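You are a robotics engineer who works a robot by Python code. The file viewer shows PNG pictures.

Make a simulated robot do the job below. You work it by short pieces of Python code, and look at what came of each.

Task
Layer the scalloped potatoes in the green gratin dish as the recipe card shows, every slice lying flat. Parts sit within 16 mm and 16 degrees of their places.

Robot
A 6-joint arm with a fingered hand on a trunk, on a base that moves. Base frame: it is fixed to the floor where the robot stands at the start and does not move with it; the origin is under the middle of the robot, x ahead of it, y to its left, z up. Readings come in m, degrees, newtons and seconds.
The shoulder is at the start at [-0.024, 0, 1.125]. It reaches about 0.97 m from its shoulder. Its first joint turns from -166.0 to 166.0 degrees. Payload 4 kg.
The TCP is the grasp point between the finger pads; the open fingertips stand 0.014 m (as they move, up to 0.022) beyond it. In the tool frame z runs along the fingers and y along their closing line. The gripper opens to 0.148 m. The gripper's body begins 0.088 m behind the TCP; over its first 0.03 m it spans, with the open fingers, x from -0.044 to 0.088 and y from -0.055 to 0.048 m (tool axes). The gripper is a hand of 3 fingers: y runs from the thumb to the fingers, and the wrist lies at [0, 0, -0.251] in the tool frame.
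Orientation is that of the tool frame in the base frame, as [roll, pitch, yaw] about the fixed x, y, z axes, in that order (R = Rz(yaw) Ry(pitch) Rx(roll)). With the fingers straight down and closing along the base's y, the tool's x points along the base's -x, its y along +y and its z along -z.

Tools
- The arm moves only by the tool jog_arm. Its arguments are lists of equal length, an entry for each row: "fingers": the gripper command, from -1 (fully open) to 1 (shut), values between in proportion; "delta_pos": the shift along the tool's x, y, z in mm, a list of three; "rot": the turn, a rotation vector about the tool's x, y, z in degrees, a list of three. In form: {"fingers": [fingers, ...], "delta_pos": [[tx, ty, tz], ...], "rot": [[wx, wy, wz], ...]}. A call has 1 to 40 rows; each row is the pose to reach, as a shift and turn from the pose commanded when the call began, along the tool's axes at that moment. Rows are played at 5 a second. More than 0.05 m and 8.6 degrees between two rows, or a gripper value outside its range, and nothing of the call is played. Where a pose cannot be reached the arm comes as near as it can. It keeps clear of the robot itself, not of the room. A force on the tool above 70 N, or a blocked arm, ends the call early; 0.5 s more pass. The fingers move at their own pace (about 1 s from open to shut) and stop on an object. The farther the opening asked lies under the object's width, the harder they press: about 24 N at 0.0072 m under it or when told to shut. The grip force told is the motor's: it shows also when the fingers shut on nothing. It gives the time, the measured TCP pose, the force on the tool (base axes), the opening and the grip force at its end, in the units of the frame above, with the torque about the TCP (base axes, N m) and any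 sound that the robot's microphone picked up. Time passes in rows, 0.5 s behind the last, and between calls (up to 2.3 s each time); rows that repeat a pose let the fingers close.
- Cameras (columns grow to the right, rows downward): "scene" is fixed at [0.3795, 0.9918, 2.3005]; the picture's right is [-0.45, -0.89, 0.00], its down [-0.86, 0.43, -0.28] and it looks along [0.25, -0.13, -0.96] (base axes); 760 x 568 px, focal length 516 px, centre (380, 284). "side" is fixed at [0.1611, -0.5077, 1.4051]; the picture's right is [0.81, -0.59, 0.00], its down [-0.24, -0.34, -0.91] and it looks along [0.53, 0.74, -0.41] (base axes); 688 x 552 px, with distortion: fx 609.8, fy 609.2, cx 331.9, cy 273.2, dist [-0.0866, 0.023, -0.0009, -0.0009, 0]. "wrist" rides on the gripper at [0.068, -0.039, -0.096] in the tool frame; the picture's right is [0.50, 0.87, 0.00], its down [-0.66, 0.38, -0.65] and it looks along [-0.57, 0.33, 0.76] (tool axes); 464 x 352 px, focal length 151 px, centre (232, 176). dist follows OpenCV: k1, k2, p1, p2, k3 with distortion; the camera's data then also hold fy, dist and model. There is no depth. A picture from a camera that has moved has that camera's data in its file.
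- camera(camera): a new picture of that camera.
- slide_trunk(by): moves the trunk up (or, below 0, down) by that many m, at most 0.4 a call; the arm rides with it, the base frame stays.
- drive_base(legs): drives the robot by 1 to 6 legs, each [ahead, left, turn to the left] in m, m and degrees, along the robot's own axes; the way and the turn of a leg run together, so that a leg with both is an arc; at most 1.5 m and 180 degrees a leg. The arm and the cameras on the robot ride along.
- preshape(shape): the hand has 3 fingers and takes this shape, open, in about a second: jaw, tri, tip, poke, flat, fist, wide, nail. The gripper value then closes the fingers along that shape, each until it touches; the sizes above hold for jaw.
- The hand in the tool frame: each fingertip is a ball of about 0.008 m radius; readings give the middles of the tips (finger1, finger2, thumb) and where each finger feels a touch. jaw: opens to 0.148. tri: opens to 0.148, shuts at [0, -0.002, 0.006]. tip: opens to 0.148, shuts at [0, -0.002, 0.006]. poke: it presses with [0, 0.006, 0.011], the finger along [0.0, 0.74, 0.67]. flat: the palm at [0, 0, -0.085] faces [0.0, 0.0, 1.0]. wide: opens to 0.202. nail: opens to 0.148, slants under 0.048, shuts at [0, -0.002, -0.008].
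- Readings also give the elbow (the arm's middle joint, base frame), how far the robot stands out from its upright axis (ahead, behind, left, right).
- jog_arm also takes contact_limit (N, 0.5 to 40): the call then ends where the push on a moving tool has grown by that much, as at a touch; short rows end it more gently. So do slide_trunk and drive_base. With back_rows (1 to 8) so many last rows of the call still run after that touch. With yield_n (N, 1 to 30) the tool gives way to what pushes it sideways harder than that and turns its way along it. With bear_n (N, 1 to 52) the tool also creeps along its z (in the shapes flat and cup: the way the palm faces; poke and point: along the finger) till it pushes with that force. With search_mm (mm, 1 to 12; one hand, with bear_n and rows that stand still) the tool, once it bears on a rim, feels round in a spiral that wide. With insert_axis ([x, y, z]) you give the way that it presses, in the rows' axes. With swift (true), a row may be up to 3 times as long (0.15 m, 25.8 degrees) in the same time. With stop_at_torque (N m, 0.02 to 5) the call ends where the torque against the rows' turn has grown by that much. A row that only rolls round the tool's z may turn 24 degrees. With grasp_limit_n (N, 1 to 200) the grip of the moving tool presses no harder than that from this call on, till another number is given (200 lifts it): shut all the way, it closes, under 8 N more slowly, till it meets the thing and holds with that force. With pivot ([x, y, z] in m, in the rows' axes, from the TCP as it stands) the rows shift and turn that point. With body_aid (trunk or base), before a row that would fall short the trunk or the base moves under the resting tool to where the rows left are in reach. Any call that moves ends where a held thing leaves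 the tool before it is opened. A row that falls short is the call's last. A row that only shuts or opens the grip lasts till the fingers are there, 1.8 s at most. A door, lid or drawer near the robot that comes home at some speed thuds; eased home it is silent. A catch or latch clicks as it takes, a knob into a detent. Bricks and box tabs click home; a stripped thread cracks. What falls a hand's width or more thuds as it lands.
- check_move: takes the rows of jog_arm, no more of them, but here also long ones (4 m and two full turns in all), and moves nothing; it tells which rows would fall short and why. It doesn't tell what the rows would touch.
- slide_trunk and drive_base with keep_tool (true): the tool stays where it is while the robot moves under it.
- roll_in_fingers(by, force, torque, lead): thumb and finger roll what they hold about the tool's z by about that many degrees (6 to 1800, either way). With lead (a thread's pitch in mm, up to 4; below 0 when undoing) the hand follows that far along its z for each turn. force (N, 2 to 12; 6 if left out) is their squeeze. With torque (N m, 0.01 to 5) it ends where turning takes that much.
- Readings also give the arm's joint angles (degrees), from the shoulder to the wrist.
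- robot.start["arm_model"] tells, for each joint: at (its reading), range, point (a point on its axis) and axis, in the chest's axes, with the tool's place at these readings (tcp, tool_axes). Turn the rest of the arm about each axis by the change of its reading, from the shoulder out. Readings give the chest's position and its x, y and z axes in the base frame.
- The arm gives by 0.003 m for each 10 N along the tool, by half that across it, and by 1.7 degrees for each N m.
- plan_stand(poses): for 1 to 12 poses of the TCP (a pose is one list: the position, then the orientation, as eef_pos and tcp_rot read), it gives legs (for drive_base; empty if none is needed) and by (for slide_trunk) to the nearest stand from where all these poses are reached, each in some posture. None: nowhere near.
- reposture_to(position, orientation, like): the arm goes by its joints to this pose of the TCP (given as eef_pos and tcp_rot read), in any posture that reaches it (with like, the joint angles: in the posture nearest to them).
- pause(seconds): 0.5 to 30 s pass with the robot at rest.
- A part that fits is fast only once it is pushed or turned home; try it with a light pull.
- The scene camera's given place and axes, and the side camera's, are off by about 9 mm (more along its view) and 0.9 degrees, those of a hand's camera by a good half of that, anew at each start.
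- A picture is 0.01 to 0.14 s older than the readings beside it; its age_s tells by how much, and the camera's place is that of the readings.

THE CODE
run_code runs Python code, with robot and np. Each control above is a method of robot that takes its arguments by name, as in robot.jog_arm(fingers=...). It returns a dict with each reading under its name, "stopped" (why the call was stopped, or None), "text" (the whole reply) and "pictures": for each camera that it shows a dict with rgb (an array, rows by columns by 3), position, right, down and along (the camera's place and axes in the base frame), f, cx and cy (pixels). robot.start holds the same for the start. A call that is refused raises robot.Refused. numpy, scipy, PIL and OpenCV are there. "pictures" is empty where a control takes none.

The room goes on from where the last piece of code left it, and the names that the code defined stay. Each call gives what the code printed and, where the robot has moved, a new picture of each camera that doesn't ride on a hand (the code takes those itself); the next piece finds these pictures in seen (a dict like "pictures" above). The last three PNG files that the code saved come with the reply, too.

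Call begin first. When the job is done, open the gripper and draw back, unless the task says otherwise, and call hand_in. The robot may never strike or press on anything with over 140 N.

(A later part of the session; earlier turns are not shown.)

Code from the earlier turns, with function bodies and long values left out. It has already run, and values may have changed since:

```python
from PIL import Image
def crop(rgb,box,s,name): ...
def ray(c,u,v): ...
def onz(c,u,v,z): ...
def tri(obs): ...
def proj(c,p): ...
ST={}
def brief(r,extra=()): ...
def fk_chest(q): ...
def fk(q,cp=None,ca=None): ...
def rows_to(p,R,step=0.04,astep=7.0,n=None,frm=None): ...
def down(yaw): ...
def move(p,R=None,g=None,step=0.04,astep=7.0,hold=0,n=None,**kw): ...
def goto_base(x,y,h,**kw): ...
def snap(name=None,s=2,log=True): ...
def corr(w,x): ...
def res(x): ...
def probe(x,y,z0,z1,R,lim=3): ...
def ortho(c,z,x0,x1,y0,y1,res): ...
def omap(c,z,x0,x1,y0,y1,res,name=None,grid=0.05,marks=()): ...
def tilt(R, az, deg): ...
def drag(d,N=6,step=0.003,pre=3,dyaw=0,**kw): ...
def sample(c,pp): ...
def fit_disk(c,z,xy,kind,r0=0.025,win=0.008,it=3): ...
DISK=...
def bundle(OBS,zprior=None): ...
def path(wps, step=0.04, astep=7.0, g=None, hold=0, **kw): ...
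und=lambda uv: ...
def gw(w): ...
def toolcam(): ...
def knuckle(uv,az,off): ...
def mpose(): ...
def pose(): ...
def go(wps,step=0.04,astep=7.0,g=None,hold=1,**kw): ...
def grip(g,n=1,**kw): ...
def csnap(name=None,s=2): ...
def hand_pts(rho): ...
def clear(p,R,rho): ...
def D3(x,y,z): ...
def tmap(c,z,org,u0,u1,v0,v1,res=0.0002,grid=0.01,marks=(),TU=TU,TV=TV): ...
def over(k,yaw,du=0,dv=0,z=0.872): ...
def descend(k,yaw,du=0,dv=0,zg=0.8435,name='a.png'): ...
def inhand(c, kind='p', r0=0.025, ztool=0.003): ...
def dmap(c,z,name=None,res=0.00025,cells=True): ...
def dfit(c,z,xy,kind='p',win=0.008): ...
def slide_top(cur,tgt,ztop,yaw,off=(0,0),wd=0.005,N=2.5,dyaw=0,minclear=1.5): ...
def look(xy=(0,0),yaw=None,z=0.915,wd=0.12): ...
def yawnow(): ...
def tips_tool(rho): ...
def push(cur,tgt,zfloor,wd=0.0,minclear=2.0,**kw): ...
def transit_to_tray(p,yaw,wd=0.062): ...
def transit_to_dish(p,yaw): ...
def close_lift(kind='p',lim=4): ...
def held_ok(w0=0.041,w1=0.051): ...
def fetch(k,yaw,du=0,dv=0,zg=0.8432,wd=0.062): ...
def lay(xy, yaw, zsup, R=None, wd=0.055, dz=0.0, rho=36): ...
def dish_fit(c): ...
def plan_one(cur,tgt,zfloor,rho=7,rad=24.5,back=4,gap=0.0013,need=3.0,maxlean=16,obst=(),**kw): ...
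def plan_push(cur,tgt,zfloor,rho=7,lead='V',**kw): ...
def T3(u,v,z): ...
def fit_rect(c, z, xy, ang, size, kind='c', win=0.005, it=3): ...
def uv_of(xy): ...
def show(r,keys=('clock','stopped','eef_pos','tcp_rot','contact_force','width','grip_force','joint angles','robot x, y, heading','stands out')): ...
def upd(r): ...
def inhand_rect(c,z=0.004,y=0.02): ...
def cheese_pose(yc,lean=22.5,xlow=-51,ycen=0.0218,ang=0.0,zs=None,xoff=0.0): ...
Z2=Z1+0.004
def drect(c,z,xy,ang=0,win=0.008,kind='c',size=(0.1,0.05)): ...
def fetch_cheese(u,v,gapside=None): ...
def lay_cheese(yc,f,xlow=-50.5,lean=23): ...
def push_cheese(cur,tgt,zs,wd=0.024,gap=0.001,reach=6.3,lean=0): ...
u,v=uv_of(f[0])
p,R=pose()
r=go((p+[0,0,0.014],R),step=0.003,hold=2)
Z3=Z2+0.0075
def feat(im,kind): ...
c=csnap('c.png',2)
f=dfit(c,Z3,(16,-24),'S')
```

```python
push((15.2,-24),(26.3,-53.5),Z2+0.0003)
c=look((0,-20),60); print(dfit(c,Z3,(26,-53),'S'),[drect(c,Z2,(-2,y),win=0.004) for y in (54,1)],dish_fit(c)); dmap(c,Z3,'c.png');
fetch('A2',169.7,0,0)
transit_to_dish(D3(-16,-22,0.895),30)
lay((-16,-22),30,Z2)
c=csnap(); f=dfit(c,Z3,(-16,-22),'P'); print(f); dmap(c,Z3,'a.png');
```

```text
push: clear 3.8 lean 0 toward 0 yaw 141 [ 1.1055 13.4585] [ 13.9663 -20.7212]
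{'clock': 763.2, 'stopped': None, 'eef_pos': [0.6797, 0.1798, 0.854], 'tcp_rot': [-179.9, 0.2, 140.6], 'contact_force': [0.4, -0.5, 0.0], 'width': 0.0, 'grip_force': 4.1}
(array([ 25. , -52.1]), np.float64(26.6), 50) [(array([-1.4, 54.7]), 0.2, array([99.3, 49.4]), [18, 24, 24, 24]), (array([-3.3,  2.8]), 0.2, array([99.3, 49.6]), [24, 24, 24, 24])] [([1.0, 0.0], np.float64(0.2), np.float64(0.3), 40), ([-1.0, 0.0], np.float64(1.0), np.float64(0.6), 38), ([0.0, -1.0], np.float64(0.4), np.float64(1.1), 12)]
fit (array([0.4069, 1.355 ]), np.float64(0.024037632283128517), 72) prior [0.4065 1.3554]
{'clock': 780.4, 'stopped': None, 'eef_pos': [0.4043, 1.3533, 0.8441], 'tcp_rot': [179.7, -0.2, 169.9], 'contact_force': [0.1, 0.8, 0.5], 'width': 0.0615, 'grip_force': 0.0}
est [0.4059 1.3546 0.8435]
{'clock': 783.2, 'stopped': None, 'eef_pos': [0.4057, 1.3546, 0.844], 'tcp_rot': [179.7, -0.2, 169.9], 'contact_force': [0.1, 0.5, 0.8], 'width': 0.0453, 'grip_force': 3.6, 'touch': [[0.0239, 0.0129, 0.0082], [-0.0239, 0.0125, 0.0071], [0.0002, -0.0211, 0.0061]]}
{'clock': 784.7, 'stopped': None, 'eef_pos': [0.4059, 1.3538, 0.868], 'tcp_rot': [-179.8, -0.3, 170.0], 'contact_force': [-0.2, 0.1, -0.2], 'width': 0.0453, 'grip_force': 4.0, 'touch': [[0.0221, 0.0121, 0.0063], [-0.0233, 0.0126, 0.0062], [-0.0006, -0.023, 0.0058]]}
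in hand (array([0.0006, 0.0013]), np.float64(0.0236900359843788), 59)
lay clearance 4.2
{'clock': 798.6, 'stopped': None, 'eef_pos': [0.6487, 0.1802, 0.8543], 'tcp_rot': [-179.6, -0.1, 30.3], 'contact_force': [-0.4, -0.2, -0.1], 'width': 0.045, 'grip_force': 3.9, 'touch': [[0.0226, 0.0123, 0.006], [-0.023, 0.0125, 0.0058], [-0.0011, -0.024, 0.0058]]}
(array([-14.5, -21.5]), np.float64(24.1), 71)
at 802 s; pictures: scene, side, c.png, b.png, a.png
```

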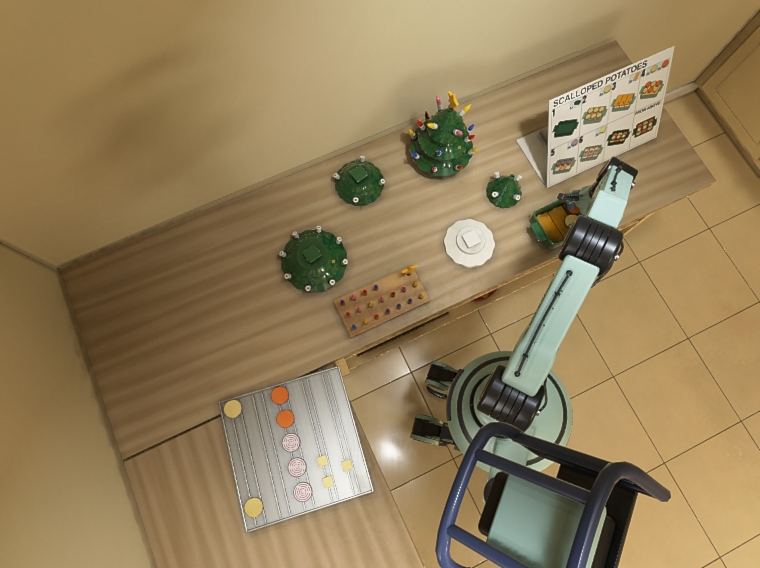

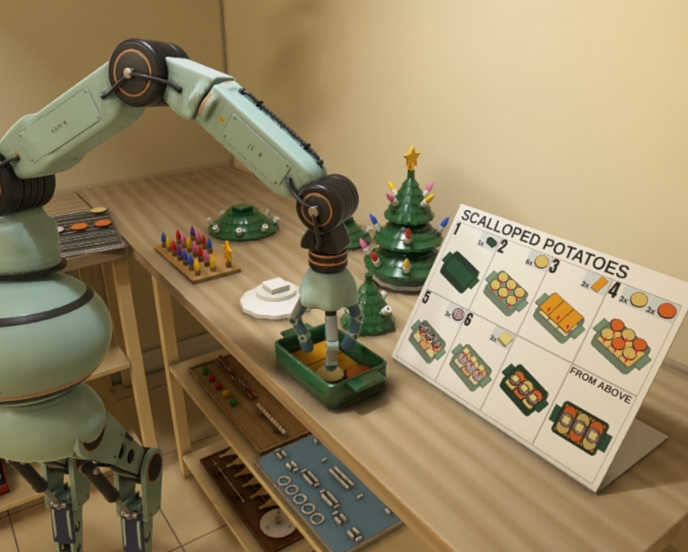

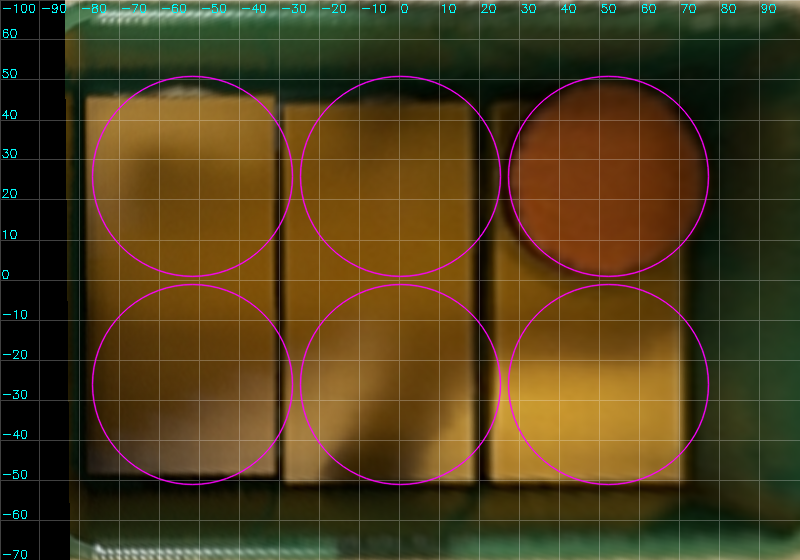

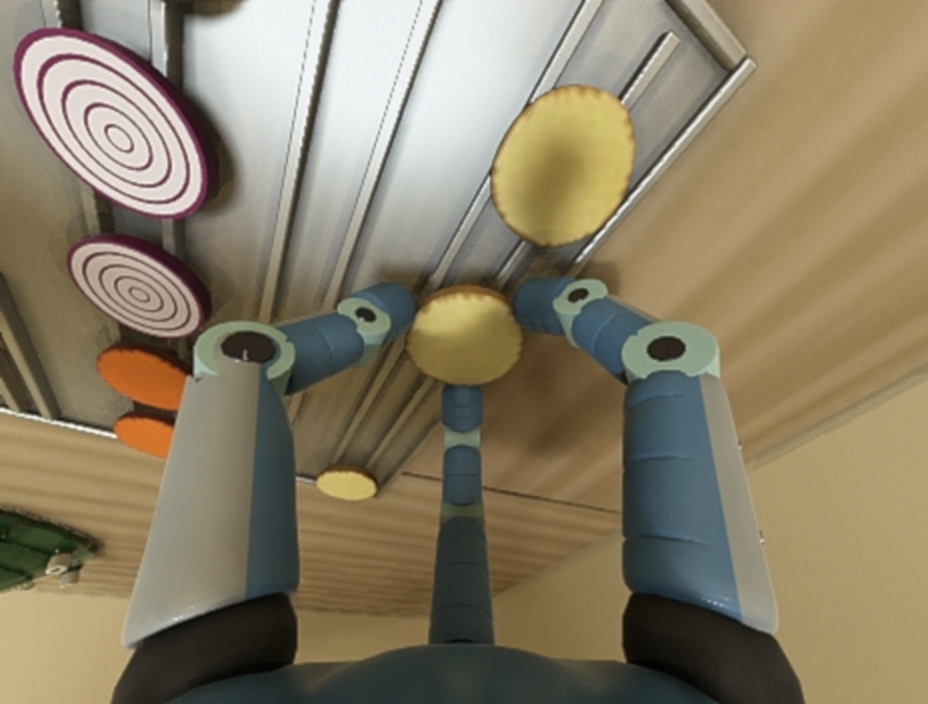

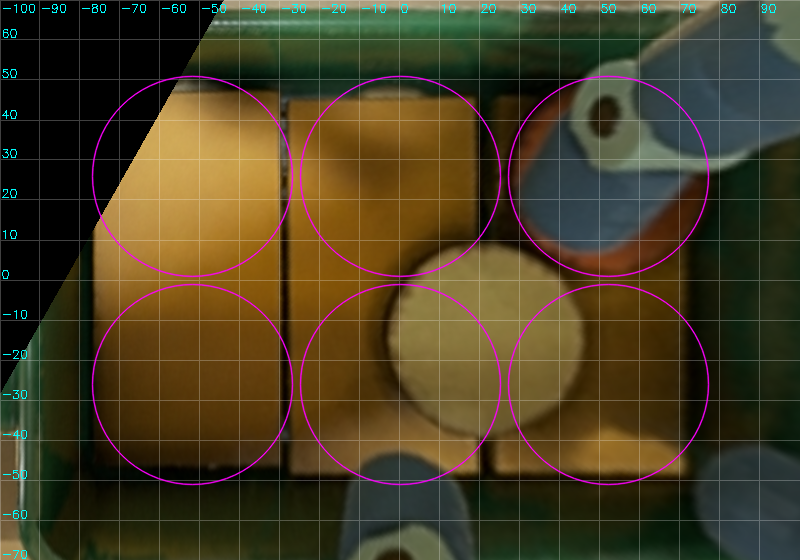

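```python
push((-14.8,-21.8),(-27,-54),Z2+0.0003)
c=look((0,-20),60); print(dfit(c,Z3,(26,-53),'s'),dfit(c,Z3,(-26,-53),'P'),[drect(c,Z2,(-2,y),win=0.004) for y in (54,1)],dish_fit(c)); dmap(c,Z3,'c.png');
fetch('S2',169.7,0,0.0015)
transit_to_dish(D3(16,23,0.895),90)
lay((16,23),90,Z2)
c=csnap(); f=dfit(c,Z3,(16,23),'S'); print(f); dmap(c,Z3,'a.png');
```

```text
push: clear 3.3 lean 0 toward 0 yaw -21 [-0.6199 15.6262] [-14.5914 -21.2495]
{'clock': 810.4, 'stopped': None, 'eef_pos': [0.6495, 0.1797, 0.8543], 'tcp_rot': [-179.8, 0.1, -20.7], 'contact_force': [-0.4, 0.3, -0.5], 'width': 0.0, 'grip_force': 3.7}
(array([ 25.9, -54. ]), np.float64(24.0), 65) (array([-28.6, -53.3]), np.float64(24.9), 59) [(array([-0.8, 52.9]), 0.2, array([99.4, 49.5]), [19, 24, 24, 24]), (array([-2.7,  0.7]), 0.5, array([99.5, 50. ]), [24, 24, 24, 24])] [([1.0, 0.0], np.float64(1.0), np.float64(0.3), 40), ([-1.0, 0.0], np.float64(0.6), np.float64(0.7), 40), ([0.0, -1.0], np.float64(2.6), np.float64(-0.0), 12)]
fit (array([0.5112, 1.2025]), np.float64(0.024091808292760166), 72) prior [0.5109 1.2029]
{'clock': 826.3, 'stopped': None, 'eef_pos': [0.5116, 1.2032, 0.8435], 'tcp_rot': [-179.7, 0.2, 169.7], 'contact_force': [0.1, 0.3, -0.6], 'width': 0.0602, 'grip_force': 0.0}
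est [0.5114 1.2039 0.8433]
{'clock': 829.1, 'stopped': None, 'eef_pos': [0.5116, 1.2033, 0.8436], 'tcp_rot': [-179.7, 0.1, 169.7], 'contact_force': [-0.8, 0.7, 1.1], 'width': 0.0449, 'grip_force': 4.0, 'touch': [[0.0206, 0.012, 0.006], [-0.0225, 0.0125, 0.0061], [-0.0011, -0.0236, 0.0054]]}
{'clock': 830.7, 'stopped': None, 'eef_pos': [0.509, 1.2041, 0.8666], 'tcp_rot': [-179.7, 0.1, 169.7], 'contact_force': [-0.6, -0.5, 0.1], 'width': 0.0449, 'grip_force': 3.9, 'touch': [[0.021, 0.0117, 0.006], [-0.0231, 0.0116, 0.0066], [-0.0013, -0.0234, 0.0062]]}
in hand (array([-0.001 ,  0.0004]), np.float64(0.02388820071904269), 60)
lay clearance 4.2
STOPPED: stopped in row 6: the force on the tool changed by as much as was asked; the commanded pose now lies on the row's line, as far along as the tool got
{'clock': 843.4, 'stopped': 'stopped in row 6: ', 'eef_pos': [0.6821, 0.2241, 0.8536], 'tcp_rot': [179.7, -0.2, 90.0], 'contact_force': [-0.6, -0.4, 0.9], 'width': 0.0443, 'grip_force': 4.3, 'touch': [[0.0207, 0.0112, 0.0057], [-0.0241, 0.0136, 0.0072], [-0.0004, -0.0233, 0.0065]]}
(array([17.7, 21.5]), np.float64(25.4), 60)
at 847 s; pictures: scene, side, c.png, b.png, a.png
```

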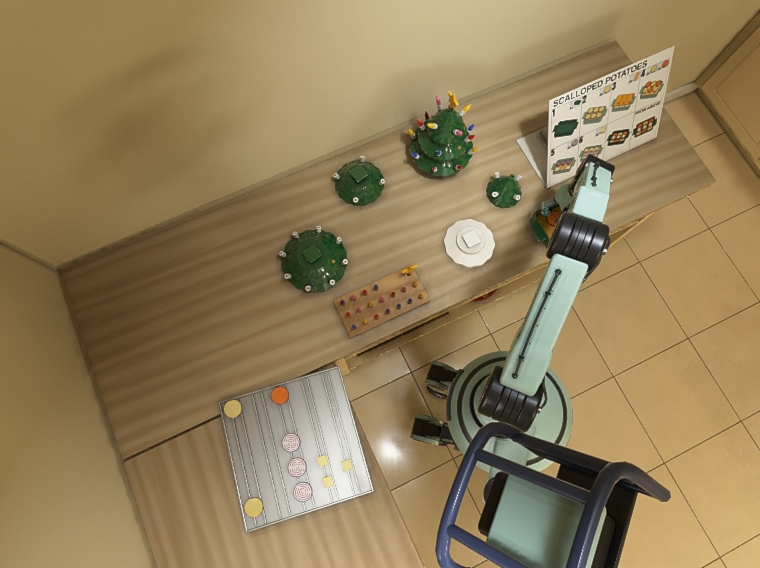

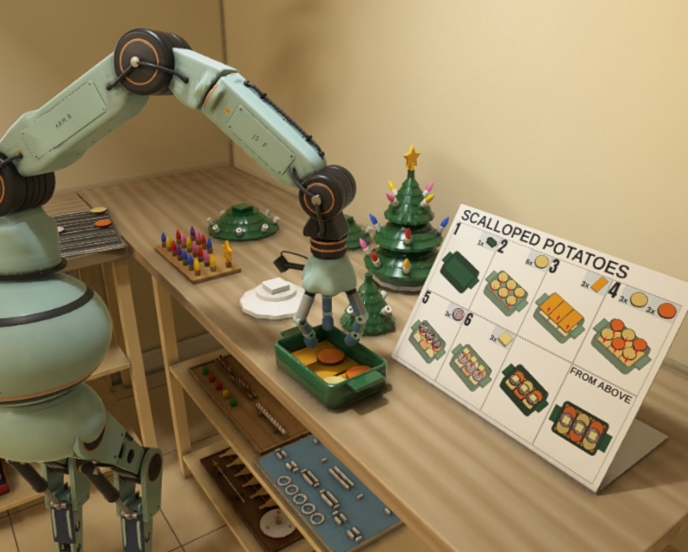

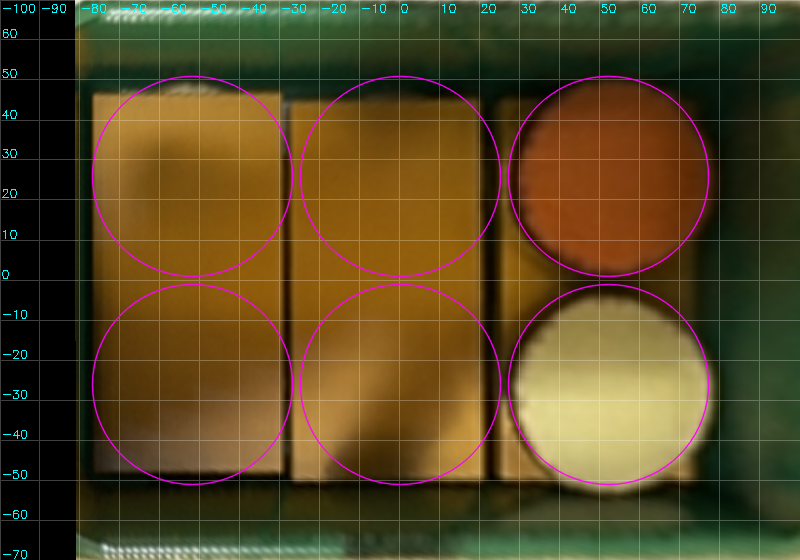

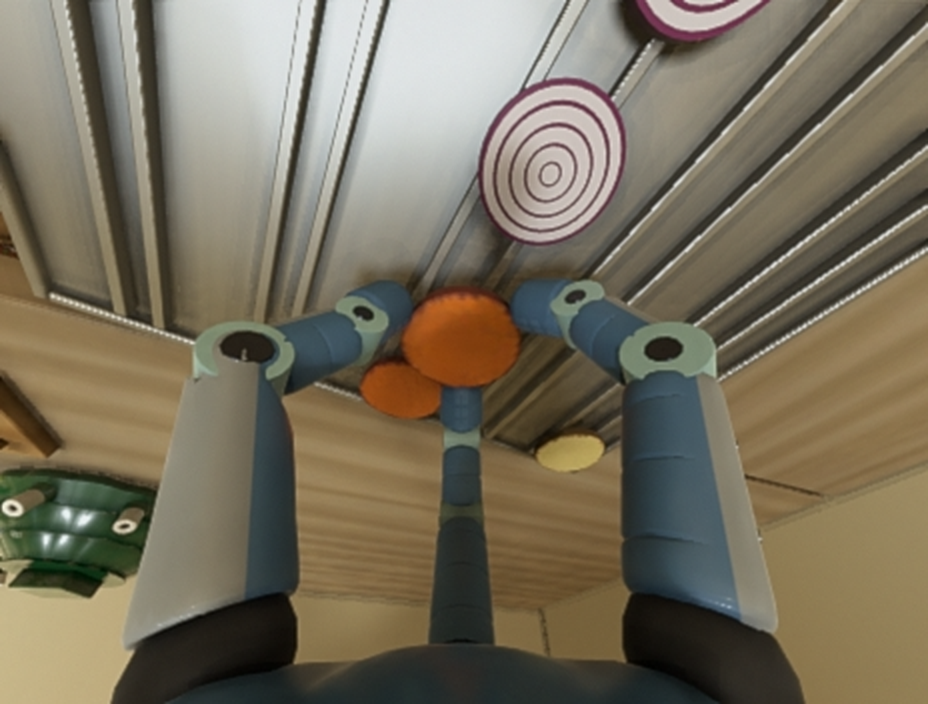

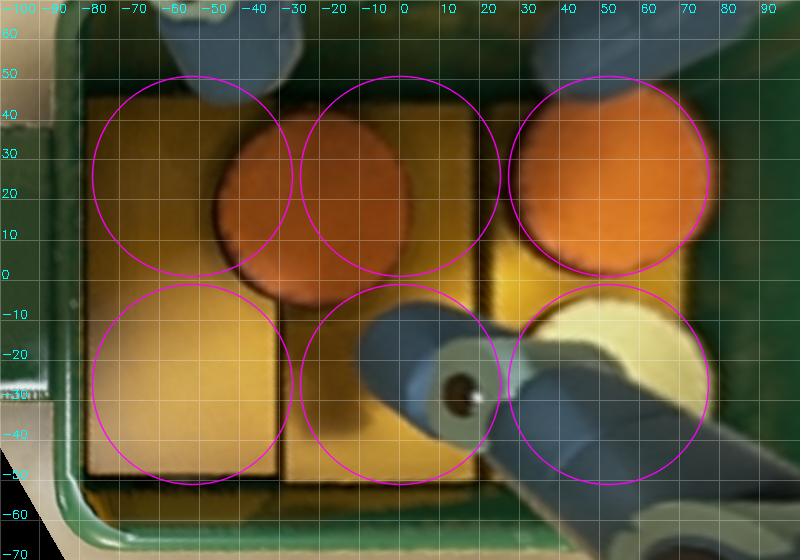

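```python
push((17.8,21.3),(26.5,54),Z2+0.0003)
c=look((0,15),60); print(dfit(c,Z3,(26,53),'s'),dfit(c,Z3,(26,-53),'s'),dfit(c,Z3,(-26,-53),'P'),[drect(c,Z2,(-2,y),win=0.004) for y in (1,)],dish_fit(c)); dmap(c,Z3,'c.png');
fetch('A1',169.7,0,0.0005)
transit_to_dish(D3(-16,21,0.895),30)
lay((-16,21),30,Z2,dz=0.0004)
c=csnap(); f=dfit(c,Z3,(-16,21),'P'); print(f); dmap(c,Z3,'a.png');
```

```text
push: clear 3.8 lean 4 toward 0 yaw 45 [  7.0913 -17.3769] [17.0768 20.155 ]
{'clock': 855.1, 'stopped': None, 'eef_pos': [0.6828, 0.2211, 0.8548], 'tcp_rot': [177.3, -2.8, 44.9], 'contact_force': [-0.1, -0.2, -0.5], 'width': 0.0, 'grip_force': 4.4}
(array([28.6, 52.4]), np.float64(23.6), 58) (array([ 26.4, -53.1]), np.float64(23.9), 49) (array([-28.7, -52.7]), np.float64(25.3), 56) [(array([-2.7,  1.5]), 0.7, array([99.9, 50. ]), [24, 18, 24, 24])] [([1.0, 0.0], np.float64(1.0), np.float64(-0.1), 40), ([-1.0, 0.0], np.float64(0.8), np.float64(-0.2), 40), ([0.0, -1.0], np.float64(2.0), np.float64(1.9), 12)]
fit (array([0.3406, 1.3668]), np.float64(0.02412889112935907), 72) prior [0.3424 1.3674]
{'clock': 871.2, 'stopped': None, 'eef_pos': [0.3417, 1.3675, 0.8432], 'tcp_rot': [179.7, 0.0, 169.8], 'contact_force': [1.0, 0.7, -0.9], 'width': 0.0627, 'grip_force': 0.0}
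est [0.3417 1.3676 0.8432]
{'clock': 873.8, 'stopped': None, 'eef_pos': [0.3417, 1.3674, 0.8433], 'tcp_rot': [179.7, -0.1, 169.8], 'contact_force': [0.1, -0.6, 0.2], 'width': 0.0466, 'grip_force': 3.9, 'touch': [[0.022, 0.0131, 0.0056], [-0.0216, 0.0117, 0.006], [0.0009, -0.0236, 0.0054]]}
{'clock': 875.3, 'stopped': None, 'eef_pos': [0.3417, 1.3664, 0.8674], 'tcp_rot': [179.7, 0.0, 169.8], 'contact_force': [-0.2, -0.4, -0.3], 'width': 0.047, 'grip_force': 3.8, 'touch': [[0.0232, 0.0126, 0.0068], [-0.0208, 0.0116, 0.005], [0.0009, -0.0238, 0.0059]]}
in hand (array([0.0016, 0.0002]), np.float64(0.024225829326587022), 54)
lay clearance 4.2
{'clock': 889.6, 'stopped': None, 'eef_pos': [0.6504, 0.2204, 0.8543], 'tcp_rot': [-180.0, 0.1, 30.0], 'contact_force': [0.6, -0.2, 0.0], 'width': 0.0455, 'grip_force': 3.9, 'touch': [[0.0221, 0.0137, 0.0054], [-0.0221, 0.0127, 0.0062], [0.002, -0.0235, 0.0058]]}
(array([-12.9,  22.2]), np.float64(23.9), 66)
at 893 s; pictures: scene, side, c.png, b.png, a.png
```

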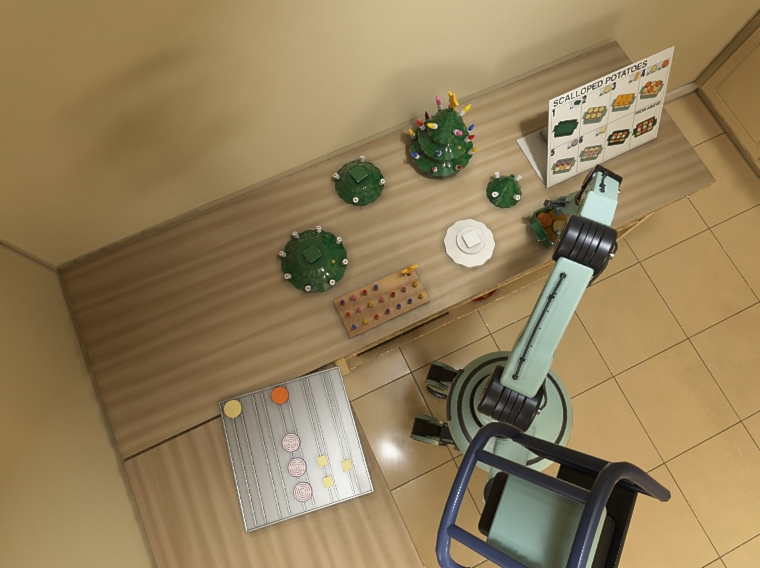

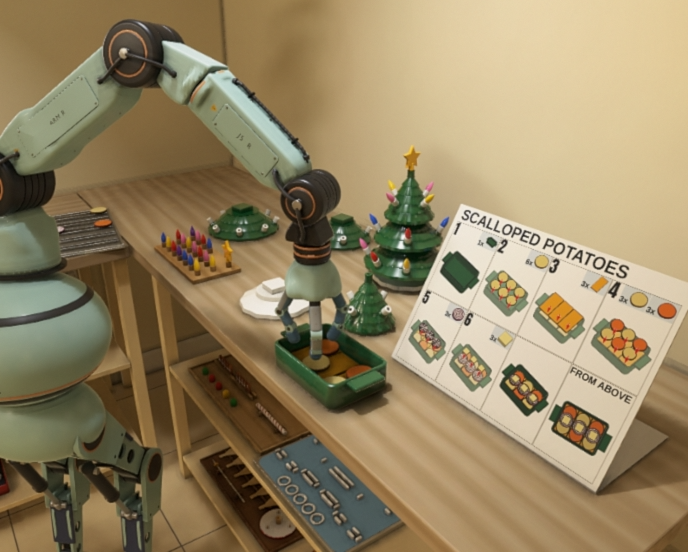

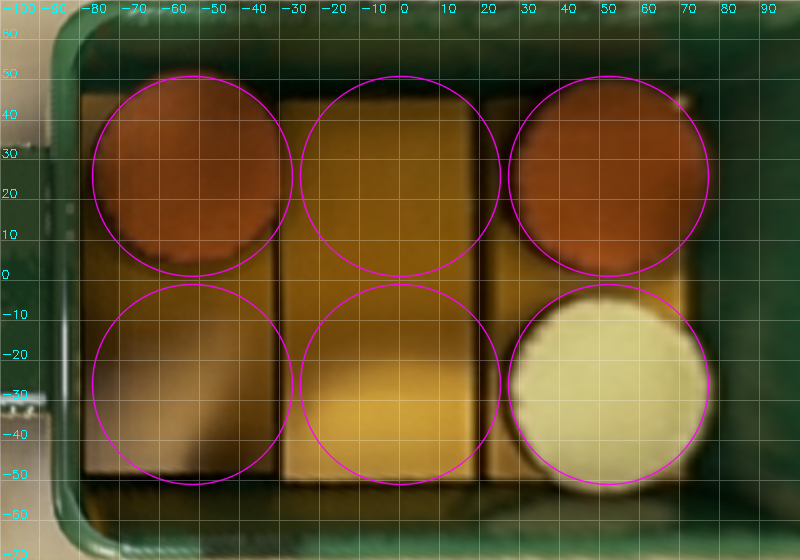

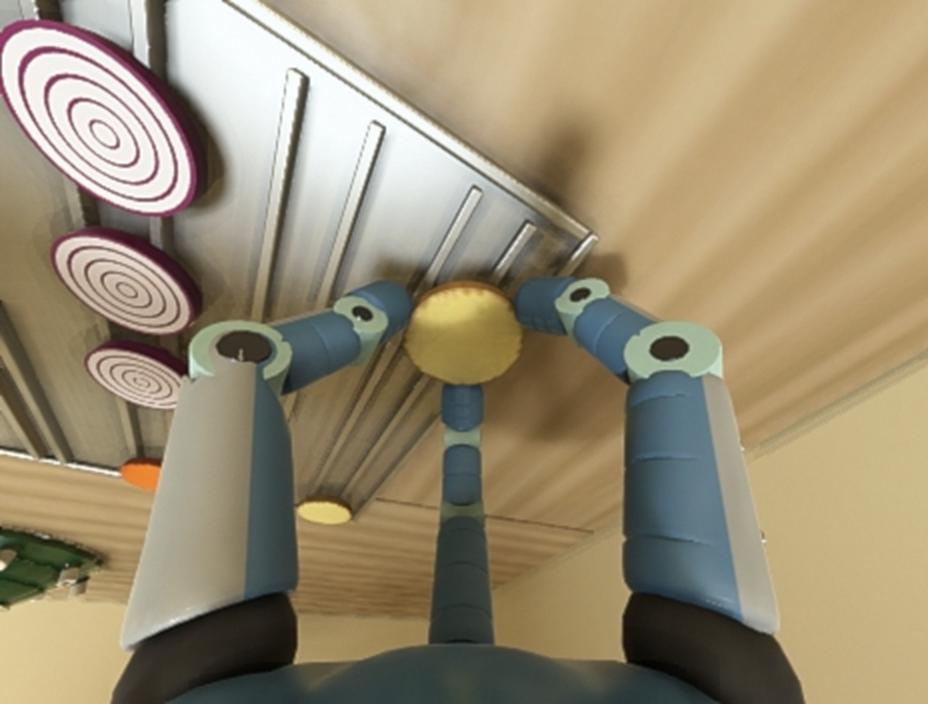

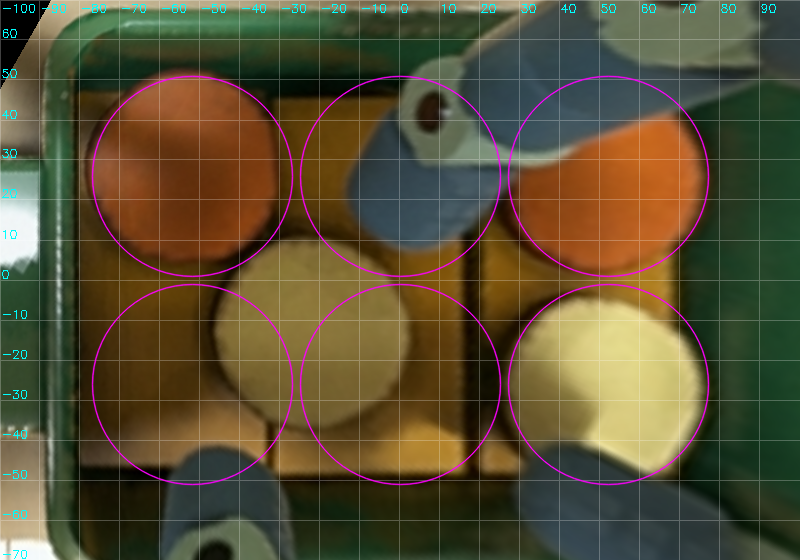

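```python
push((-13.2,21.2),(-27,54),Z2+0.0003)
c=look((0,15),60); print(dfit(c,Z3,(26,53),'s'),dfit(c,Z3,(26,-53),'s'),dfit(c,Z3,(-26,-53),'p'),dfit(c,Z3,(-26,53),'P'),[drect(c,Z2,(-2,y),win=0.004) for y in (1,)],dish_fit(c)); dmap(c,Z3,'c.png');
fetch('S3',136.7,0.0035,-0.003)
for x in (20,22,24,25,26,27):
    row=[]
    for lean in (0,4,8,11,14):
        R=tilt(down(90),0,lean);T=R.apply(tips_tool(31.5)); zs=max(Z2+0.008-T[2,2],Z3+0.008-T[0,2]);zs2=Z3+0.008-T[:,2].min()
        row.append((round(clear(D3(x,0,zs+0.001)-T.mean(0)*[1,1,0],R,35),1),round(clear(D3(x,0,zs2+0.001)-T.mean(0)*[1,1,0],R,35),1)))
    print(x,row)
```

```text
push: clear 5.6 lean 0 toward 0 yaw 83 [  2.3209 -15.6903] [-13.4181  21.7184]
{'clock': 901.6, 'stopped': None, 'eef_pos': [0.6534, 0.2229, 0.8561], 'tcp_rot': [179.9, -0.3, 82.9], 'contact_force': [0.1, -0.8, 0.2], 'width': 0.0001, 'grip_force': 4.4}
(array([27.8, 52. ]), np.float64(23.7), 56) (array([ 25.6, -53.7]), np.float64(23.9), 50) (array([-29.3, -52.8]), np.float64(24.5), 56) (array([-26.1,  53. ]), np.float64(24.6), 42) [(array([-3.4,  1.3]), 0.3, array([99.8, 49.8]), [24, 15, 24, 24])] [([1.0, 0.0], np.float64(0.2), np.float64(0.0), 40), ([-1.0, 0.0], np.float64(1.2), np.float64(0.0), 31), ([0.0, -1.0], np.float64(2.6), np.float64(2.1), 12)]
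fit (array([0.5748, 1.1908]), np.float64(0.024096750898304084), 72) prior [0.5749 1.1912]
{'clock': 915.6, 'stopped': None, 'eef_pos': [0.5788, 1.1872, 0.8434], 'tcp_rot': [180.0, 0.0, 136.7], 'contact_force': [1.1, -0.3, 0.1], 'width': 0.0605, 'grip_force': 0.1}
est [0.5781 1.1874 0.8433]
{'clock': 918.0, 'stopped': None, 'eef_pos': [0.5798, 1.1872, 0.845], 'tcp_rot': [179.9, 0.0, 136.7], 'contact_force': [2.7, -0.2, 1.2], 'width': 0.0456, 'grip_force': 4.8, 'touch': [[0.0225, 0.0142, 0.0061], [-0.0242, 0.012, 0.0107], [-0.0001, -0.0253, 0.0058]]}
{'clock': 919.5, 'stopped': None, 'eef_pos': [0.5783, 1.188, 0.8681], 'tcp_rot': [179.9, 0.0, 136.7], 'contact_force': [-0.6, -0.1, 0.6], 'width': 0.0459, 'grip_force': 3.6, 'touch': [[0.0228, 0.013, 0.0057], [-0.0185, 0.0118, 0.0066], [0.0002, -0.0256, 0.0056]]}
in hand (array([ 0.0028, -0.001 ]), np.float64(0.02336780295118901), 63)
20 [(1.7, 1.7), (2.9, 3.8), (4.2, 6.3), (5.6, 7.8), (7.2, 9.0)]
22 [(-0.3, -0.3), (0.9, 2.0), (2.2, 4.4), (3.7, 5.9), (5.3, 7.1)]
24 [(-2.3, -2.3), (-1.0, 0.2), (0.3, 2.5), (1.8, 4.0), (3.3, 5.2)]
25 [(-3.2, -3.2), (-2.0, -0.7), (-0.7, 1.6), (0.8, 3.0), (2.4, 4.2)]
26 [(-4.2, -4.2), (-3.0, -1.6), (-1.6, 0.6), (-0.2, 2.0), (1.4, 3.2)]
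27 [(-5.1, -5.1), (-3.9, -2.5), (-2.6, -0.3), (-1.1, 1.1), (0.5, 2.3)]
at 920 s; pictures: scene, side, c.png, b.png
```

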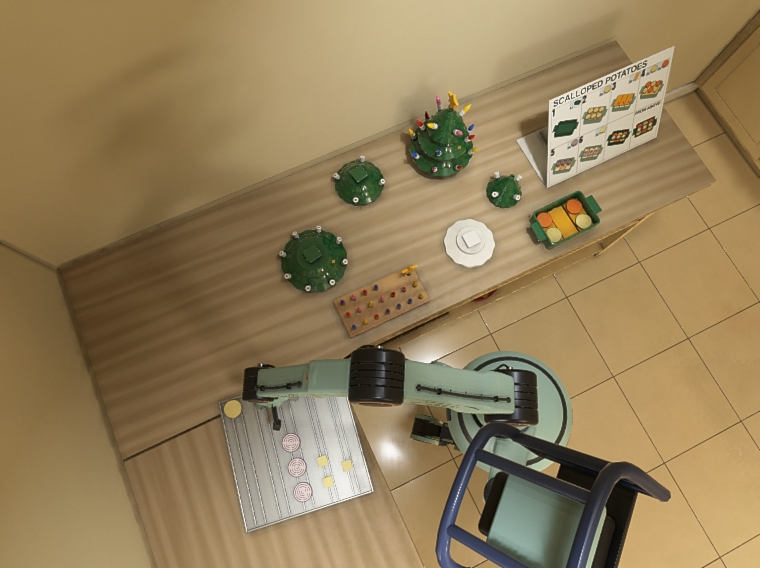

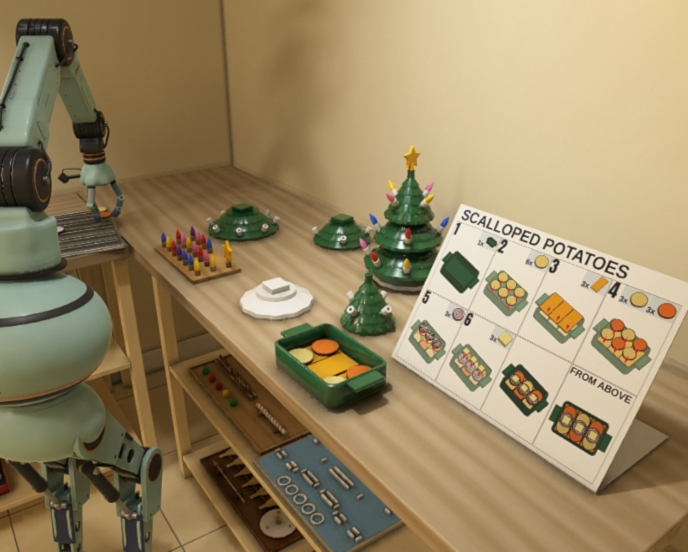

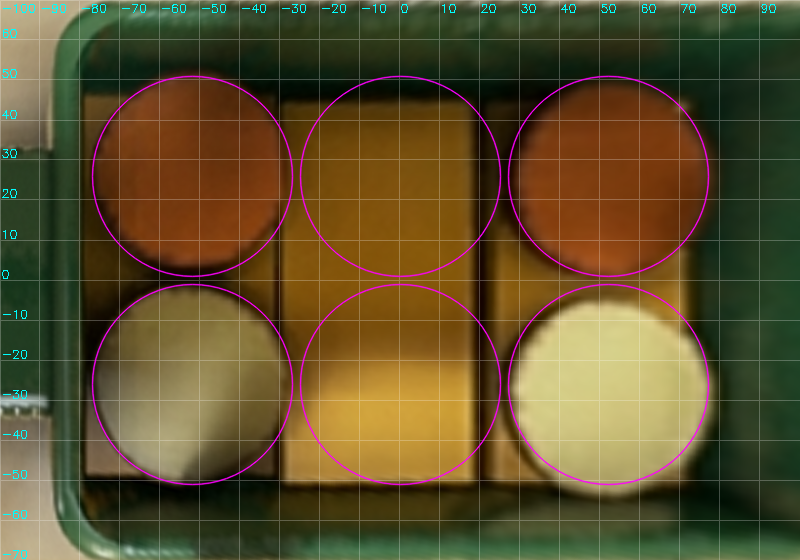

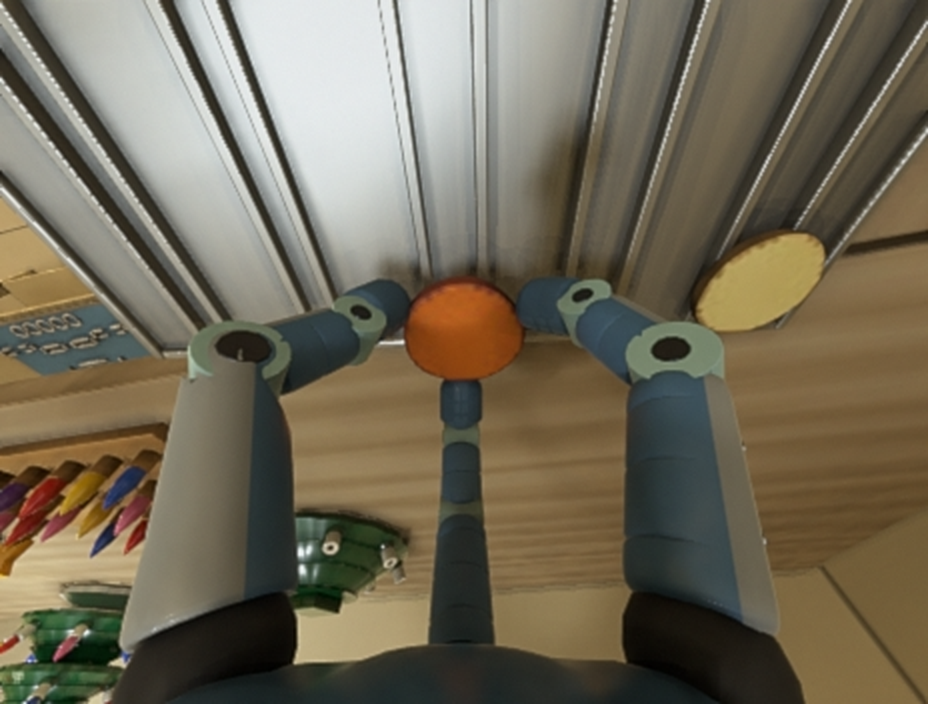

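```python
transit_to_dish(D3(-17,-1,0.895),30); brief(ST,('touch',)); c=csnap(); print(inhand(c,'s'))
lay((-17.5,-0.8),30,Z3,dz=0.0005)
c=csnap(); f=dfit(c,Z3,(-16,0),'S'); print(f,dfit(c,Z3,(-16,0),'s')); dmap(c,Z3,'a.png');
```

```text
{'clock': 928.1, 'stopped': None, 'eef_pos': [0.6504, 0.1997, 0.8941], 'tcp_rot': [179.9, 0.0, 29.9], 'contact_force': [0.4, 0.4, -0.8], 'width': 0.0454, 'grip_force': 4.1, 'touch': [[0.0243, 0.0139, 0.0054], [-0.0192, 0.0114, 0.0057], [0.0005, -0.0239, 0.0063]]}
(array([ 0.0026, -0.001 ]), np.float64(0.023388005841893322), 59)
lay clearance 3.8
{'clock': 931.3, 'stopped': None, 'eef_pos': [0.6482, 0.2001, 0.8599], 'tcp_rot': [179.9, 0.0, 29.9], 'contact_force': [0.1, 0.6, -1.1], 'width': 0.0449, 'grip_force': 4.3, 'touch': [[0.024, 0.0139, 0.0061], [-0.0194, 0.0122, 0.0061], [-0.0004, -0.0242, 0.0055]]}
(array([-14.8,  -0.1]), np.float64(26.0), 44) (array([-14.9,  -0.2]), np.float64(23.7), 53)
at 935 s; pictures: scene, side, a.png
```

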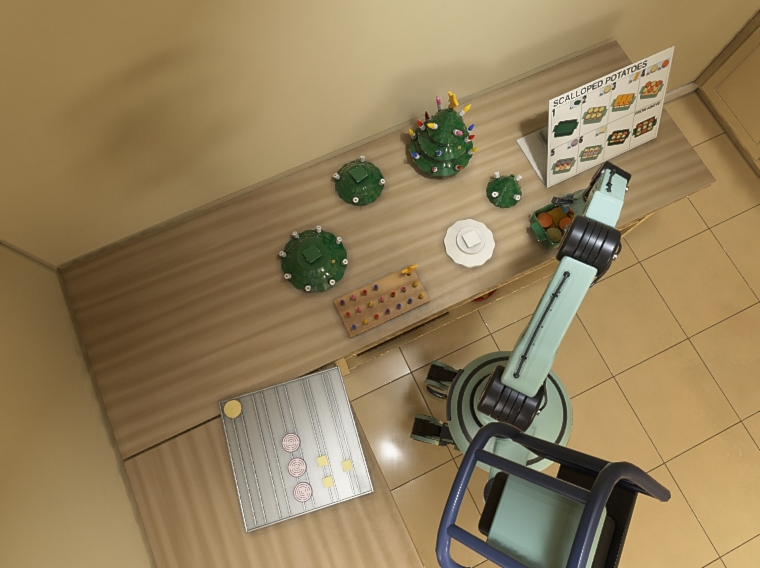

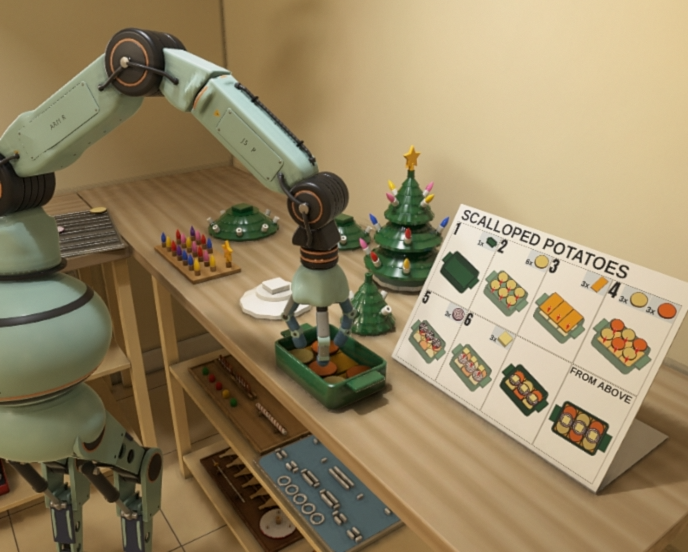

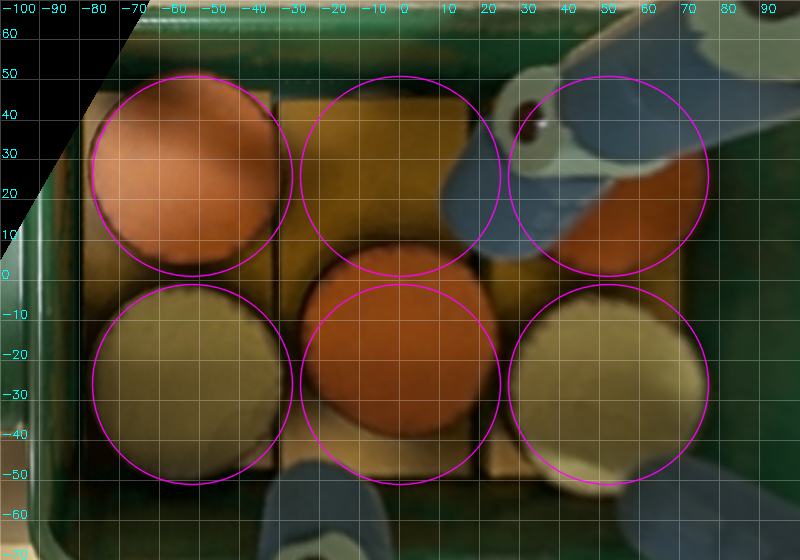

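```python
push((-15.2,-0.5),(-28,-0.3),Z2+0.0003,lead='one',obst=[(27,52),(26,-53)])
c=look((0,0),60); print(dfit(c,Z3,(26,53),'s'),dfit(c,Z3,(26,-53),'s'),dfit(c,Z3,(-26,-53),'p'),dfit(c,Z3,(-26,53),'p'),dfit(c,Z3,(-27,0),'s'),dish_fit(c)); dmap(c,Z3,'c.png');
print(uv_of(np.array(DISK['A5'][:2])))
fetch('A5',169.7,0.004,0.0,wd=0.064)
```

```text
push: clear 4.1 lean 0 toward 0 yaw 90 [27.8956 -1.064 ] [11.0961 -0.8015]
{'clock': 941.6, 'stopped': None, 'eef_pos': [0.6765, 0.1993, 0.8552], 'tcp_rot': [179.9, -0.3, 89.9], 'contact_force': [0.3, 1.5, -0.1], 'width': 0.0, 'grip_force': 4.5}
(array([26.4, 53. ]), np.float64(23.6), 56) (array([ 24.3, -52. ]), np.float64(23.8), 56) (array([-30.1, -51.6]), np.float64(24.3), 57) (array([-27.7,  53.6]), np.float64(24.3), 58) (array([-29.5,  -0.8]), np.float64(23.9), 52) [([1.0, 0.0], np.float64(-1.2), np.float64(-0.1), 40), ([-1.0, 0.0], np.float64(2.0), np.float64(-0.1), 32), ([0.0, 1.0], np.float64(1.2), np.float64(-2.0), 11), ([0.0, -1.0], np.float64(1.2), np.float64(-0.7), 12)]
[197.  132.2]
fit (array([0.6006, 1.3212]), np.float64(0.02446452694673878), 68) prior [0.5997 1.3208]
{'clock': 956.3, 'stopped': None, 'eef_pos': [0.6036, 1.3212, 0.8442], 'tcp_rot': [179.7, 0.4, 169.4], 'contact_force': [1.3, 1.0, 0.2], 'width': 0.0643, 'grip_force': 0.1}
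est [0.6038 1.3206 0.8435]
{'clock': 958.9, 'stopped': None, 'eef_pos': [0.6051, 1.3209, 0.8443], 'tcp_rot': [179.7, 0.4, 169.4], 'contact_force': [0.3, -0.7, -0.4], 'width': 0.0479, 'grip_force': 3.6, 'touch': [[0.0226, 0.0118, 0.0053], [-0.0244, 0.0188, 0.0142], [0.0008, -0.0248, 0.0061]]}
{'clock': 960.4, 'stopped': None, 'eef_pos': [0.6028, 1.3214, 0.8664], 'tcp_rot': [179.7, 0.3, 169.4], 'contact_force': [0.1, -0.2, -0.5], 'width': 0.048, 'grip_force': 3.6, 'touch': [[0.0223, 0.0117, 0.0054], [-0.0202, 0.0115, 0.0045], [0.0009, -0.0262, 0.0065]]}
in hand (array([ 0.003 , -0.0018]), np.float64(0.023368198365619552), 66)
at 960 s; pictures: scene, side, c.png, b.png
```

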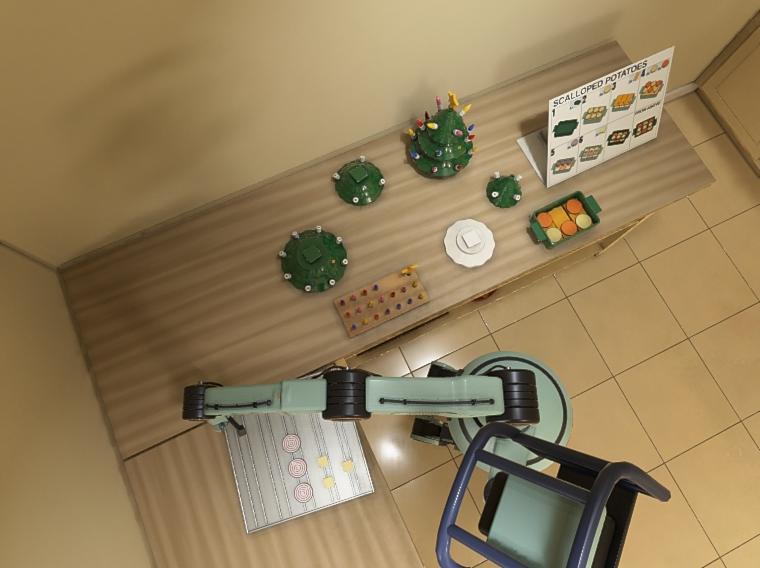

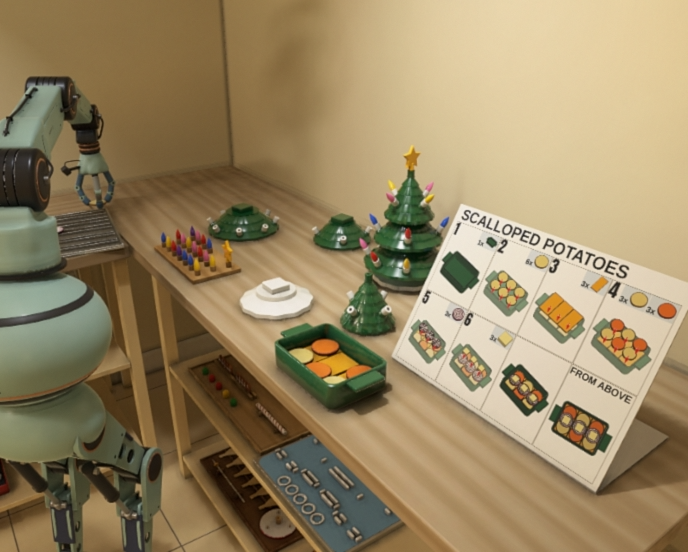

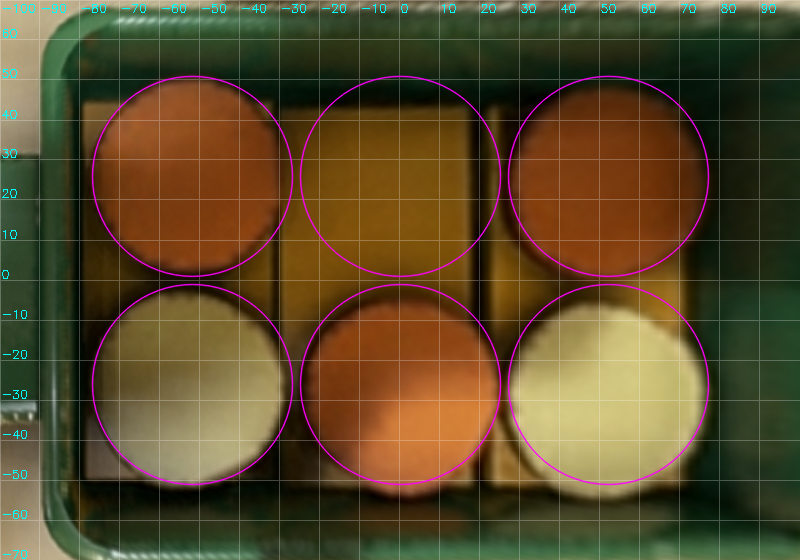

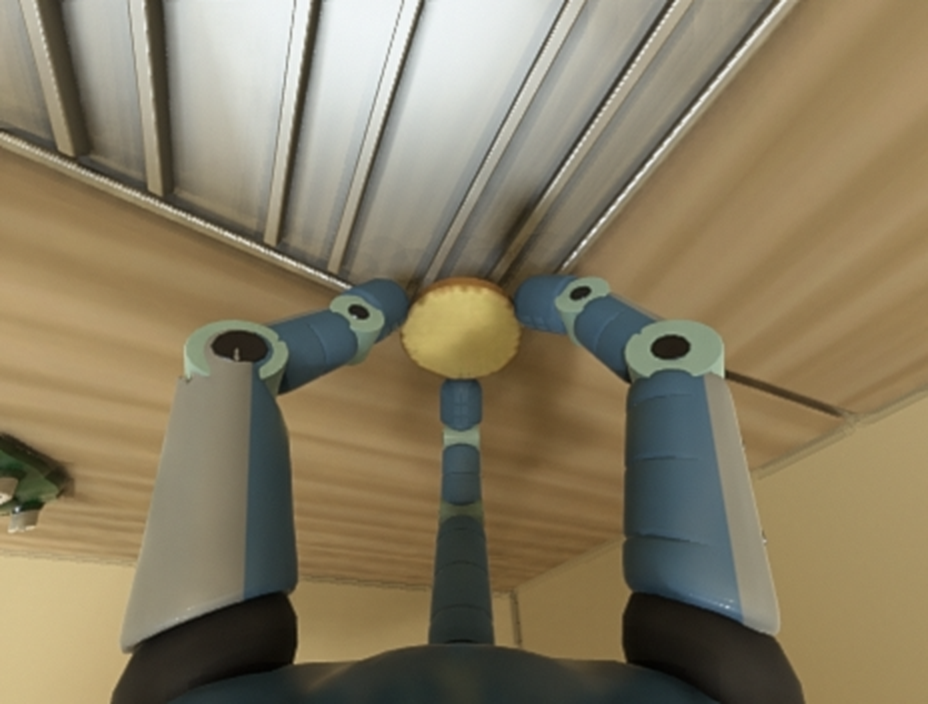

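```python
transit_to_dish(D3(23,-2,0.895),90); brief(ST,('touch',)); c=csnap(); print(inhand(c,'p'),dish_fit(c))
lay((24.8,-1.6),90,Z3,R=tilt(down(90),0,11),wd=0.054,dz=0.0006,rho=35)
c=look((0,0),60); print([dfit(c,Z3,(a*27,b*53),k) for (a,b,k) in ((1,1,'s'),(1,0,'p'),(1,-1,'s'),(-1,1,'p'),(-1,0,'s'),(-1,-1,'p'))],dish_fit(c)); dmap(c,Z3,'a.png');
Image.fromarray(c['rgb']).resize((928,704),Image.LANCZOS).save('b.png')
```

```text
{'clock': 969.6, 'stopped': None, 'eef_pos': [0.6885, 0.2002, 0.8951], 'tcp_rot': [180.0, -0.3, 89.9], 'contact_force': [-0.9, 0.7, 0.1], 'width': 0.0476, 'grip_force': 3.9, 'touch': [[0.0233, 0.0115, 0.0057], [-0.0203, 0.0104, 0.0053], [0.0006, -0.0254, 0.0064]]}
(array([ 0.0022, -0.0008]), np.float64(0.02289211921892173), 57) [([1.0, 0.0], np.float64(0.6), np.float64(0.3), 11), ([-1.0, 0.0], np.float64(0.3), np.float64(1.1), 20), ([0.0, 1.0], np.float64(0.6), np.float64(nan), 6), ([0.0, -1.0], np.float64(1.6), np.float64(nan), 6)]
lay clearance 3.2
{'clock': 972.9, 'stopped': None, 'eef_pos': [0.6884, 0.1993, 0.8676], 'tcp_rot': [169.0, 0.0, 90.0], 'contact_force': [0.1, -0.3, 0.3], 'width': 0.0475, 'grip_force': 3.8, 'touch': [[0.0234, 0.0128, 0.0062], [-0.0198, 0.0115, 0.0047], [0.0011, -0.0252, 0.0064]]}
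[(array([27.7, 52.5]), np.float64(23.7), 62), (array([24.6,  2.3]), np.float64(24.2), 70), (array([ 25.4, -52.4]), np.float64(23.9), 56), (array([-26.3,  53.4]), np.float64(24.3), 59), (array([-28.2,  -1. ]), np.float64(24.1), 57), (array([-29. , -52.1]), np.float64(24.5), 57)] [([1.0, 0.0], np.float64(0.2), np.float64(0.1), 40), ([-1.0, 0.0], np.float64(0.8), np.float64(0.1), 32), ([0.0, 1.0], np.float64(1.2), np.float64(-2.5), 10), ([0.0, -1.0], np.float64(0.2), np.float64(1.8), 12)]
at 978 s; pictures: scene, side, a.png, b.png
```

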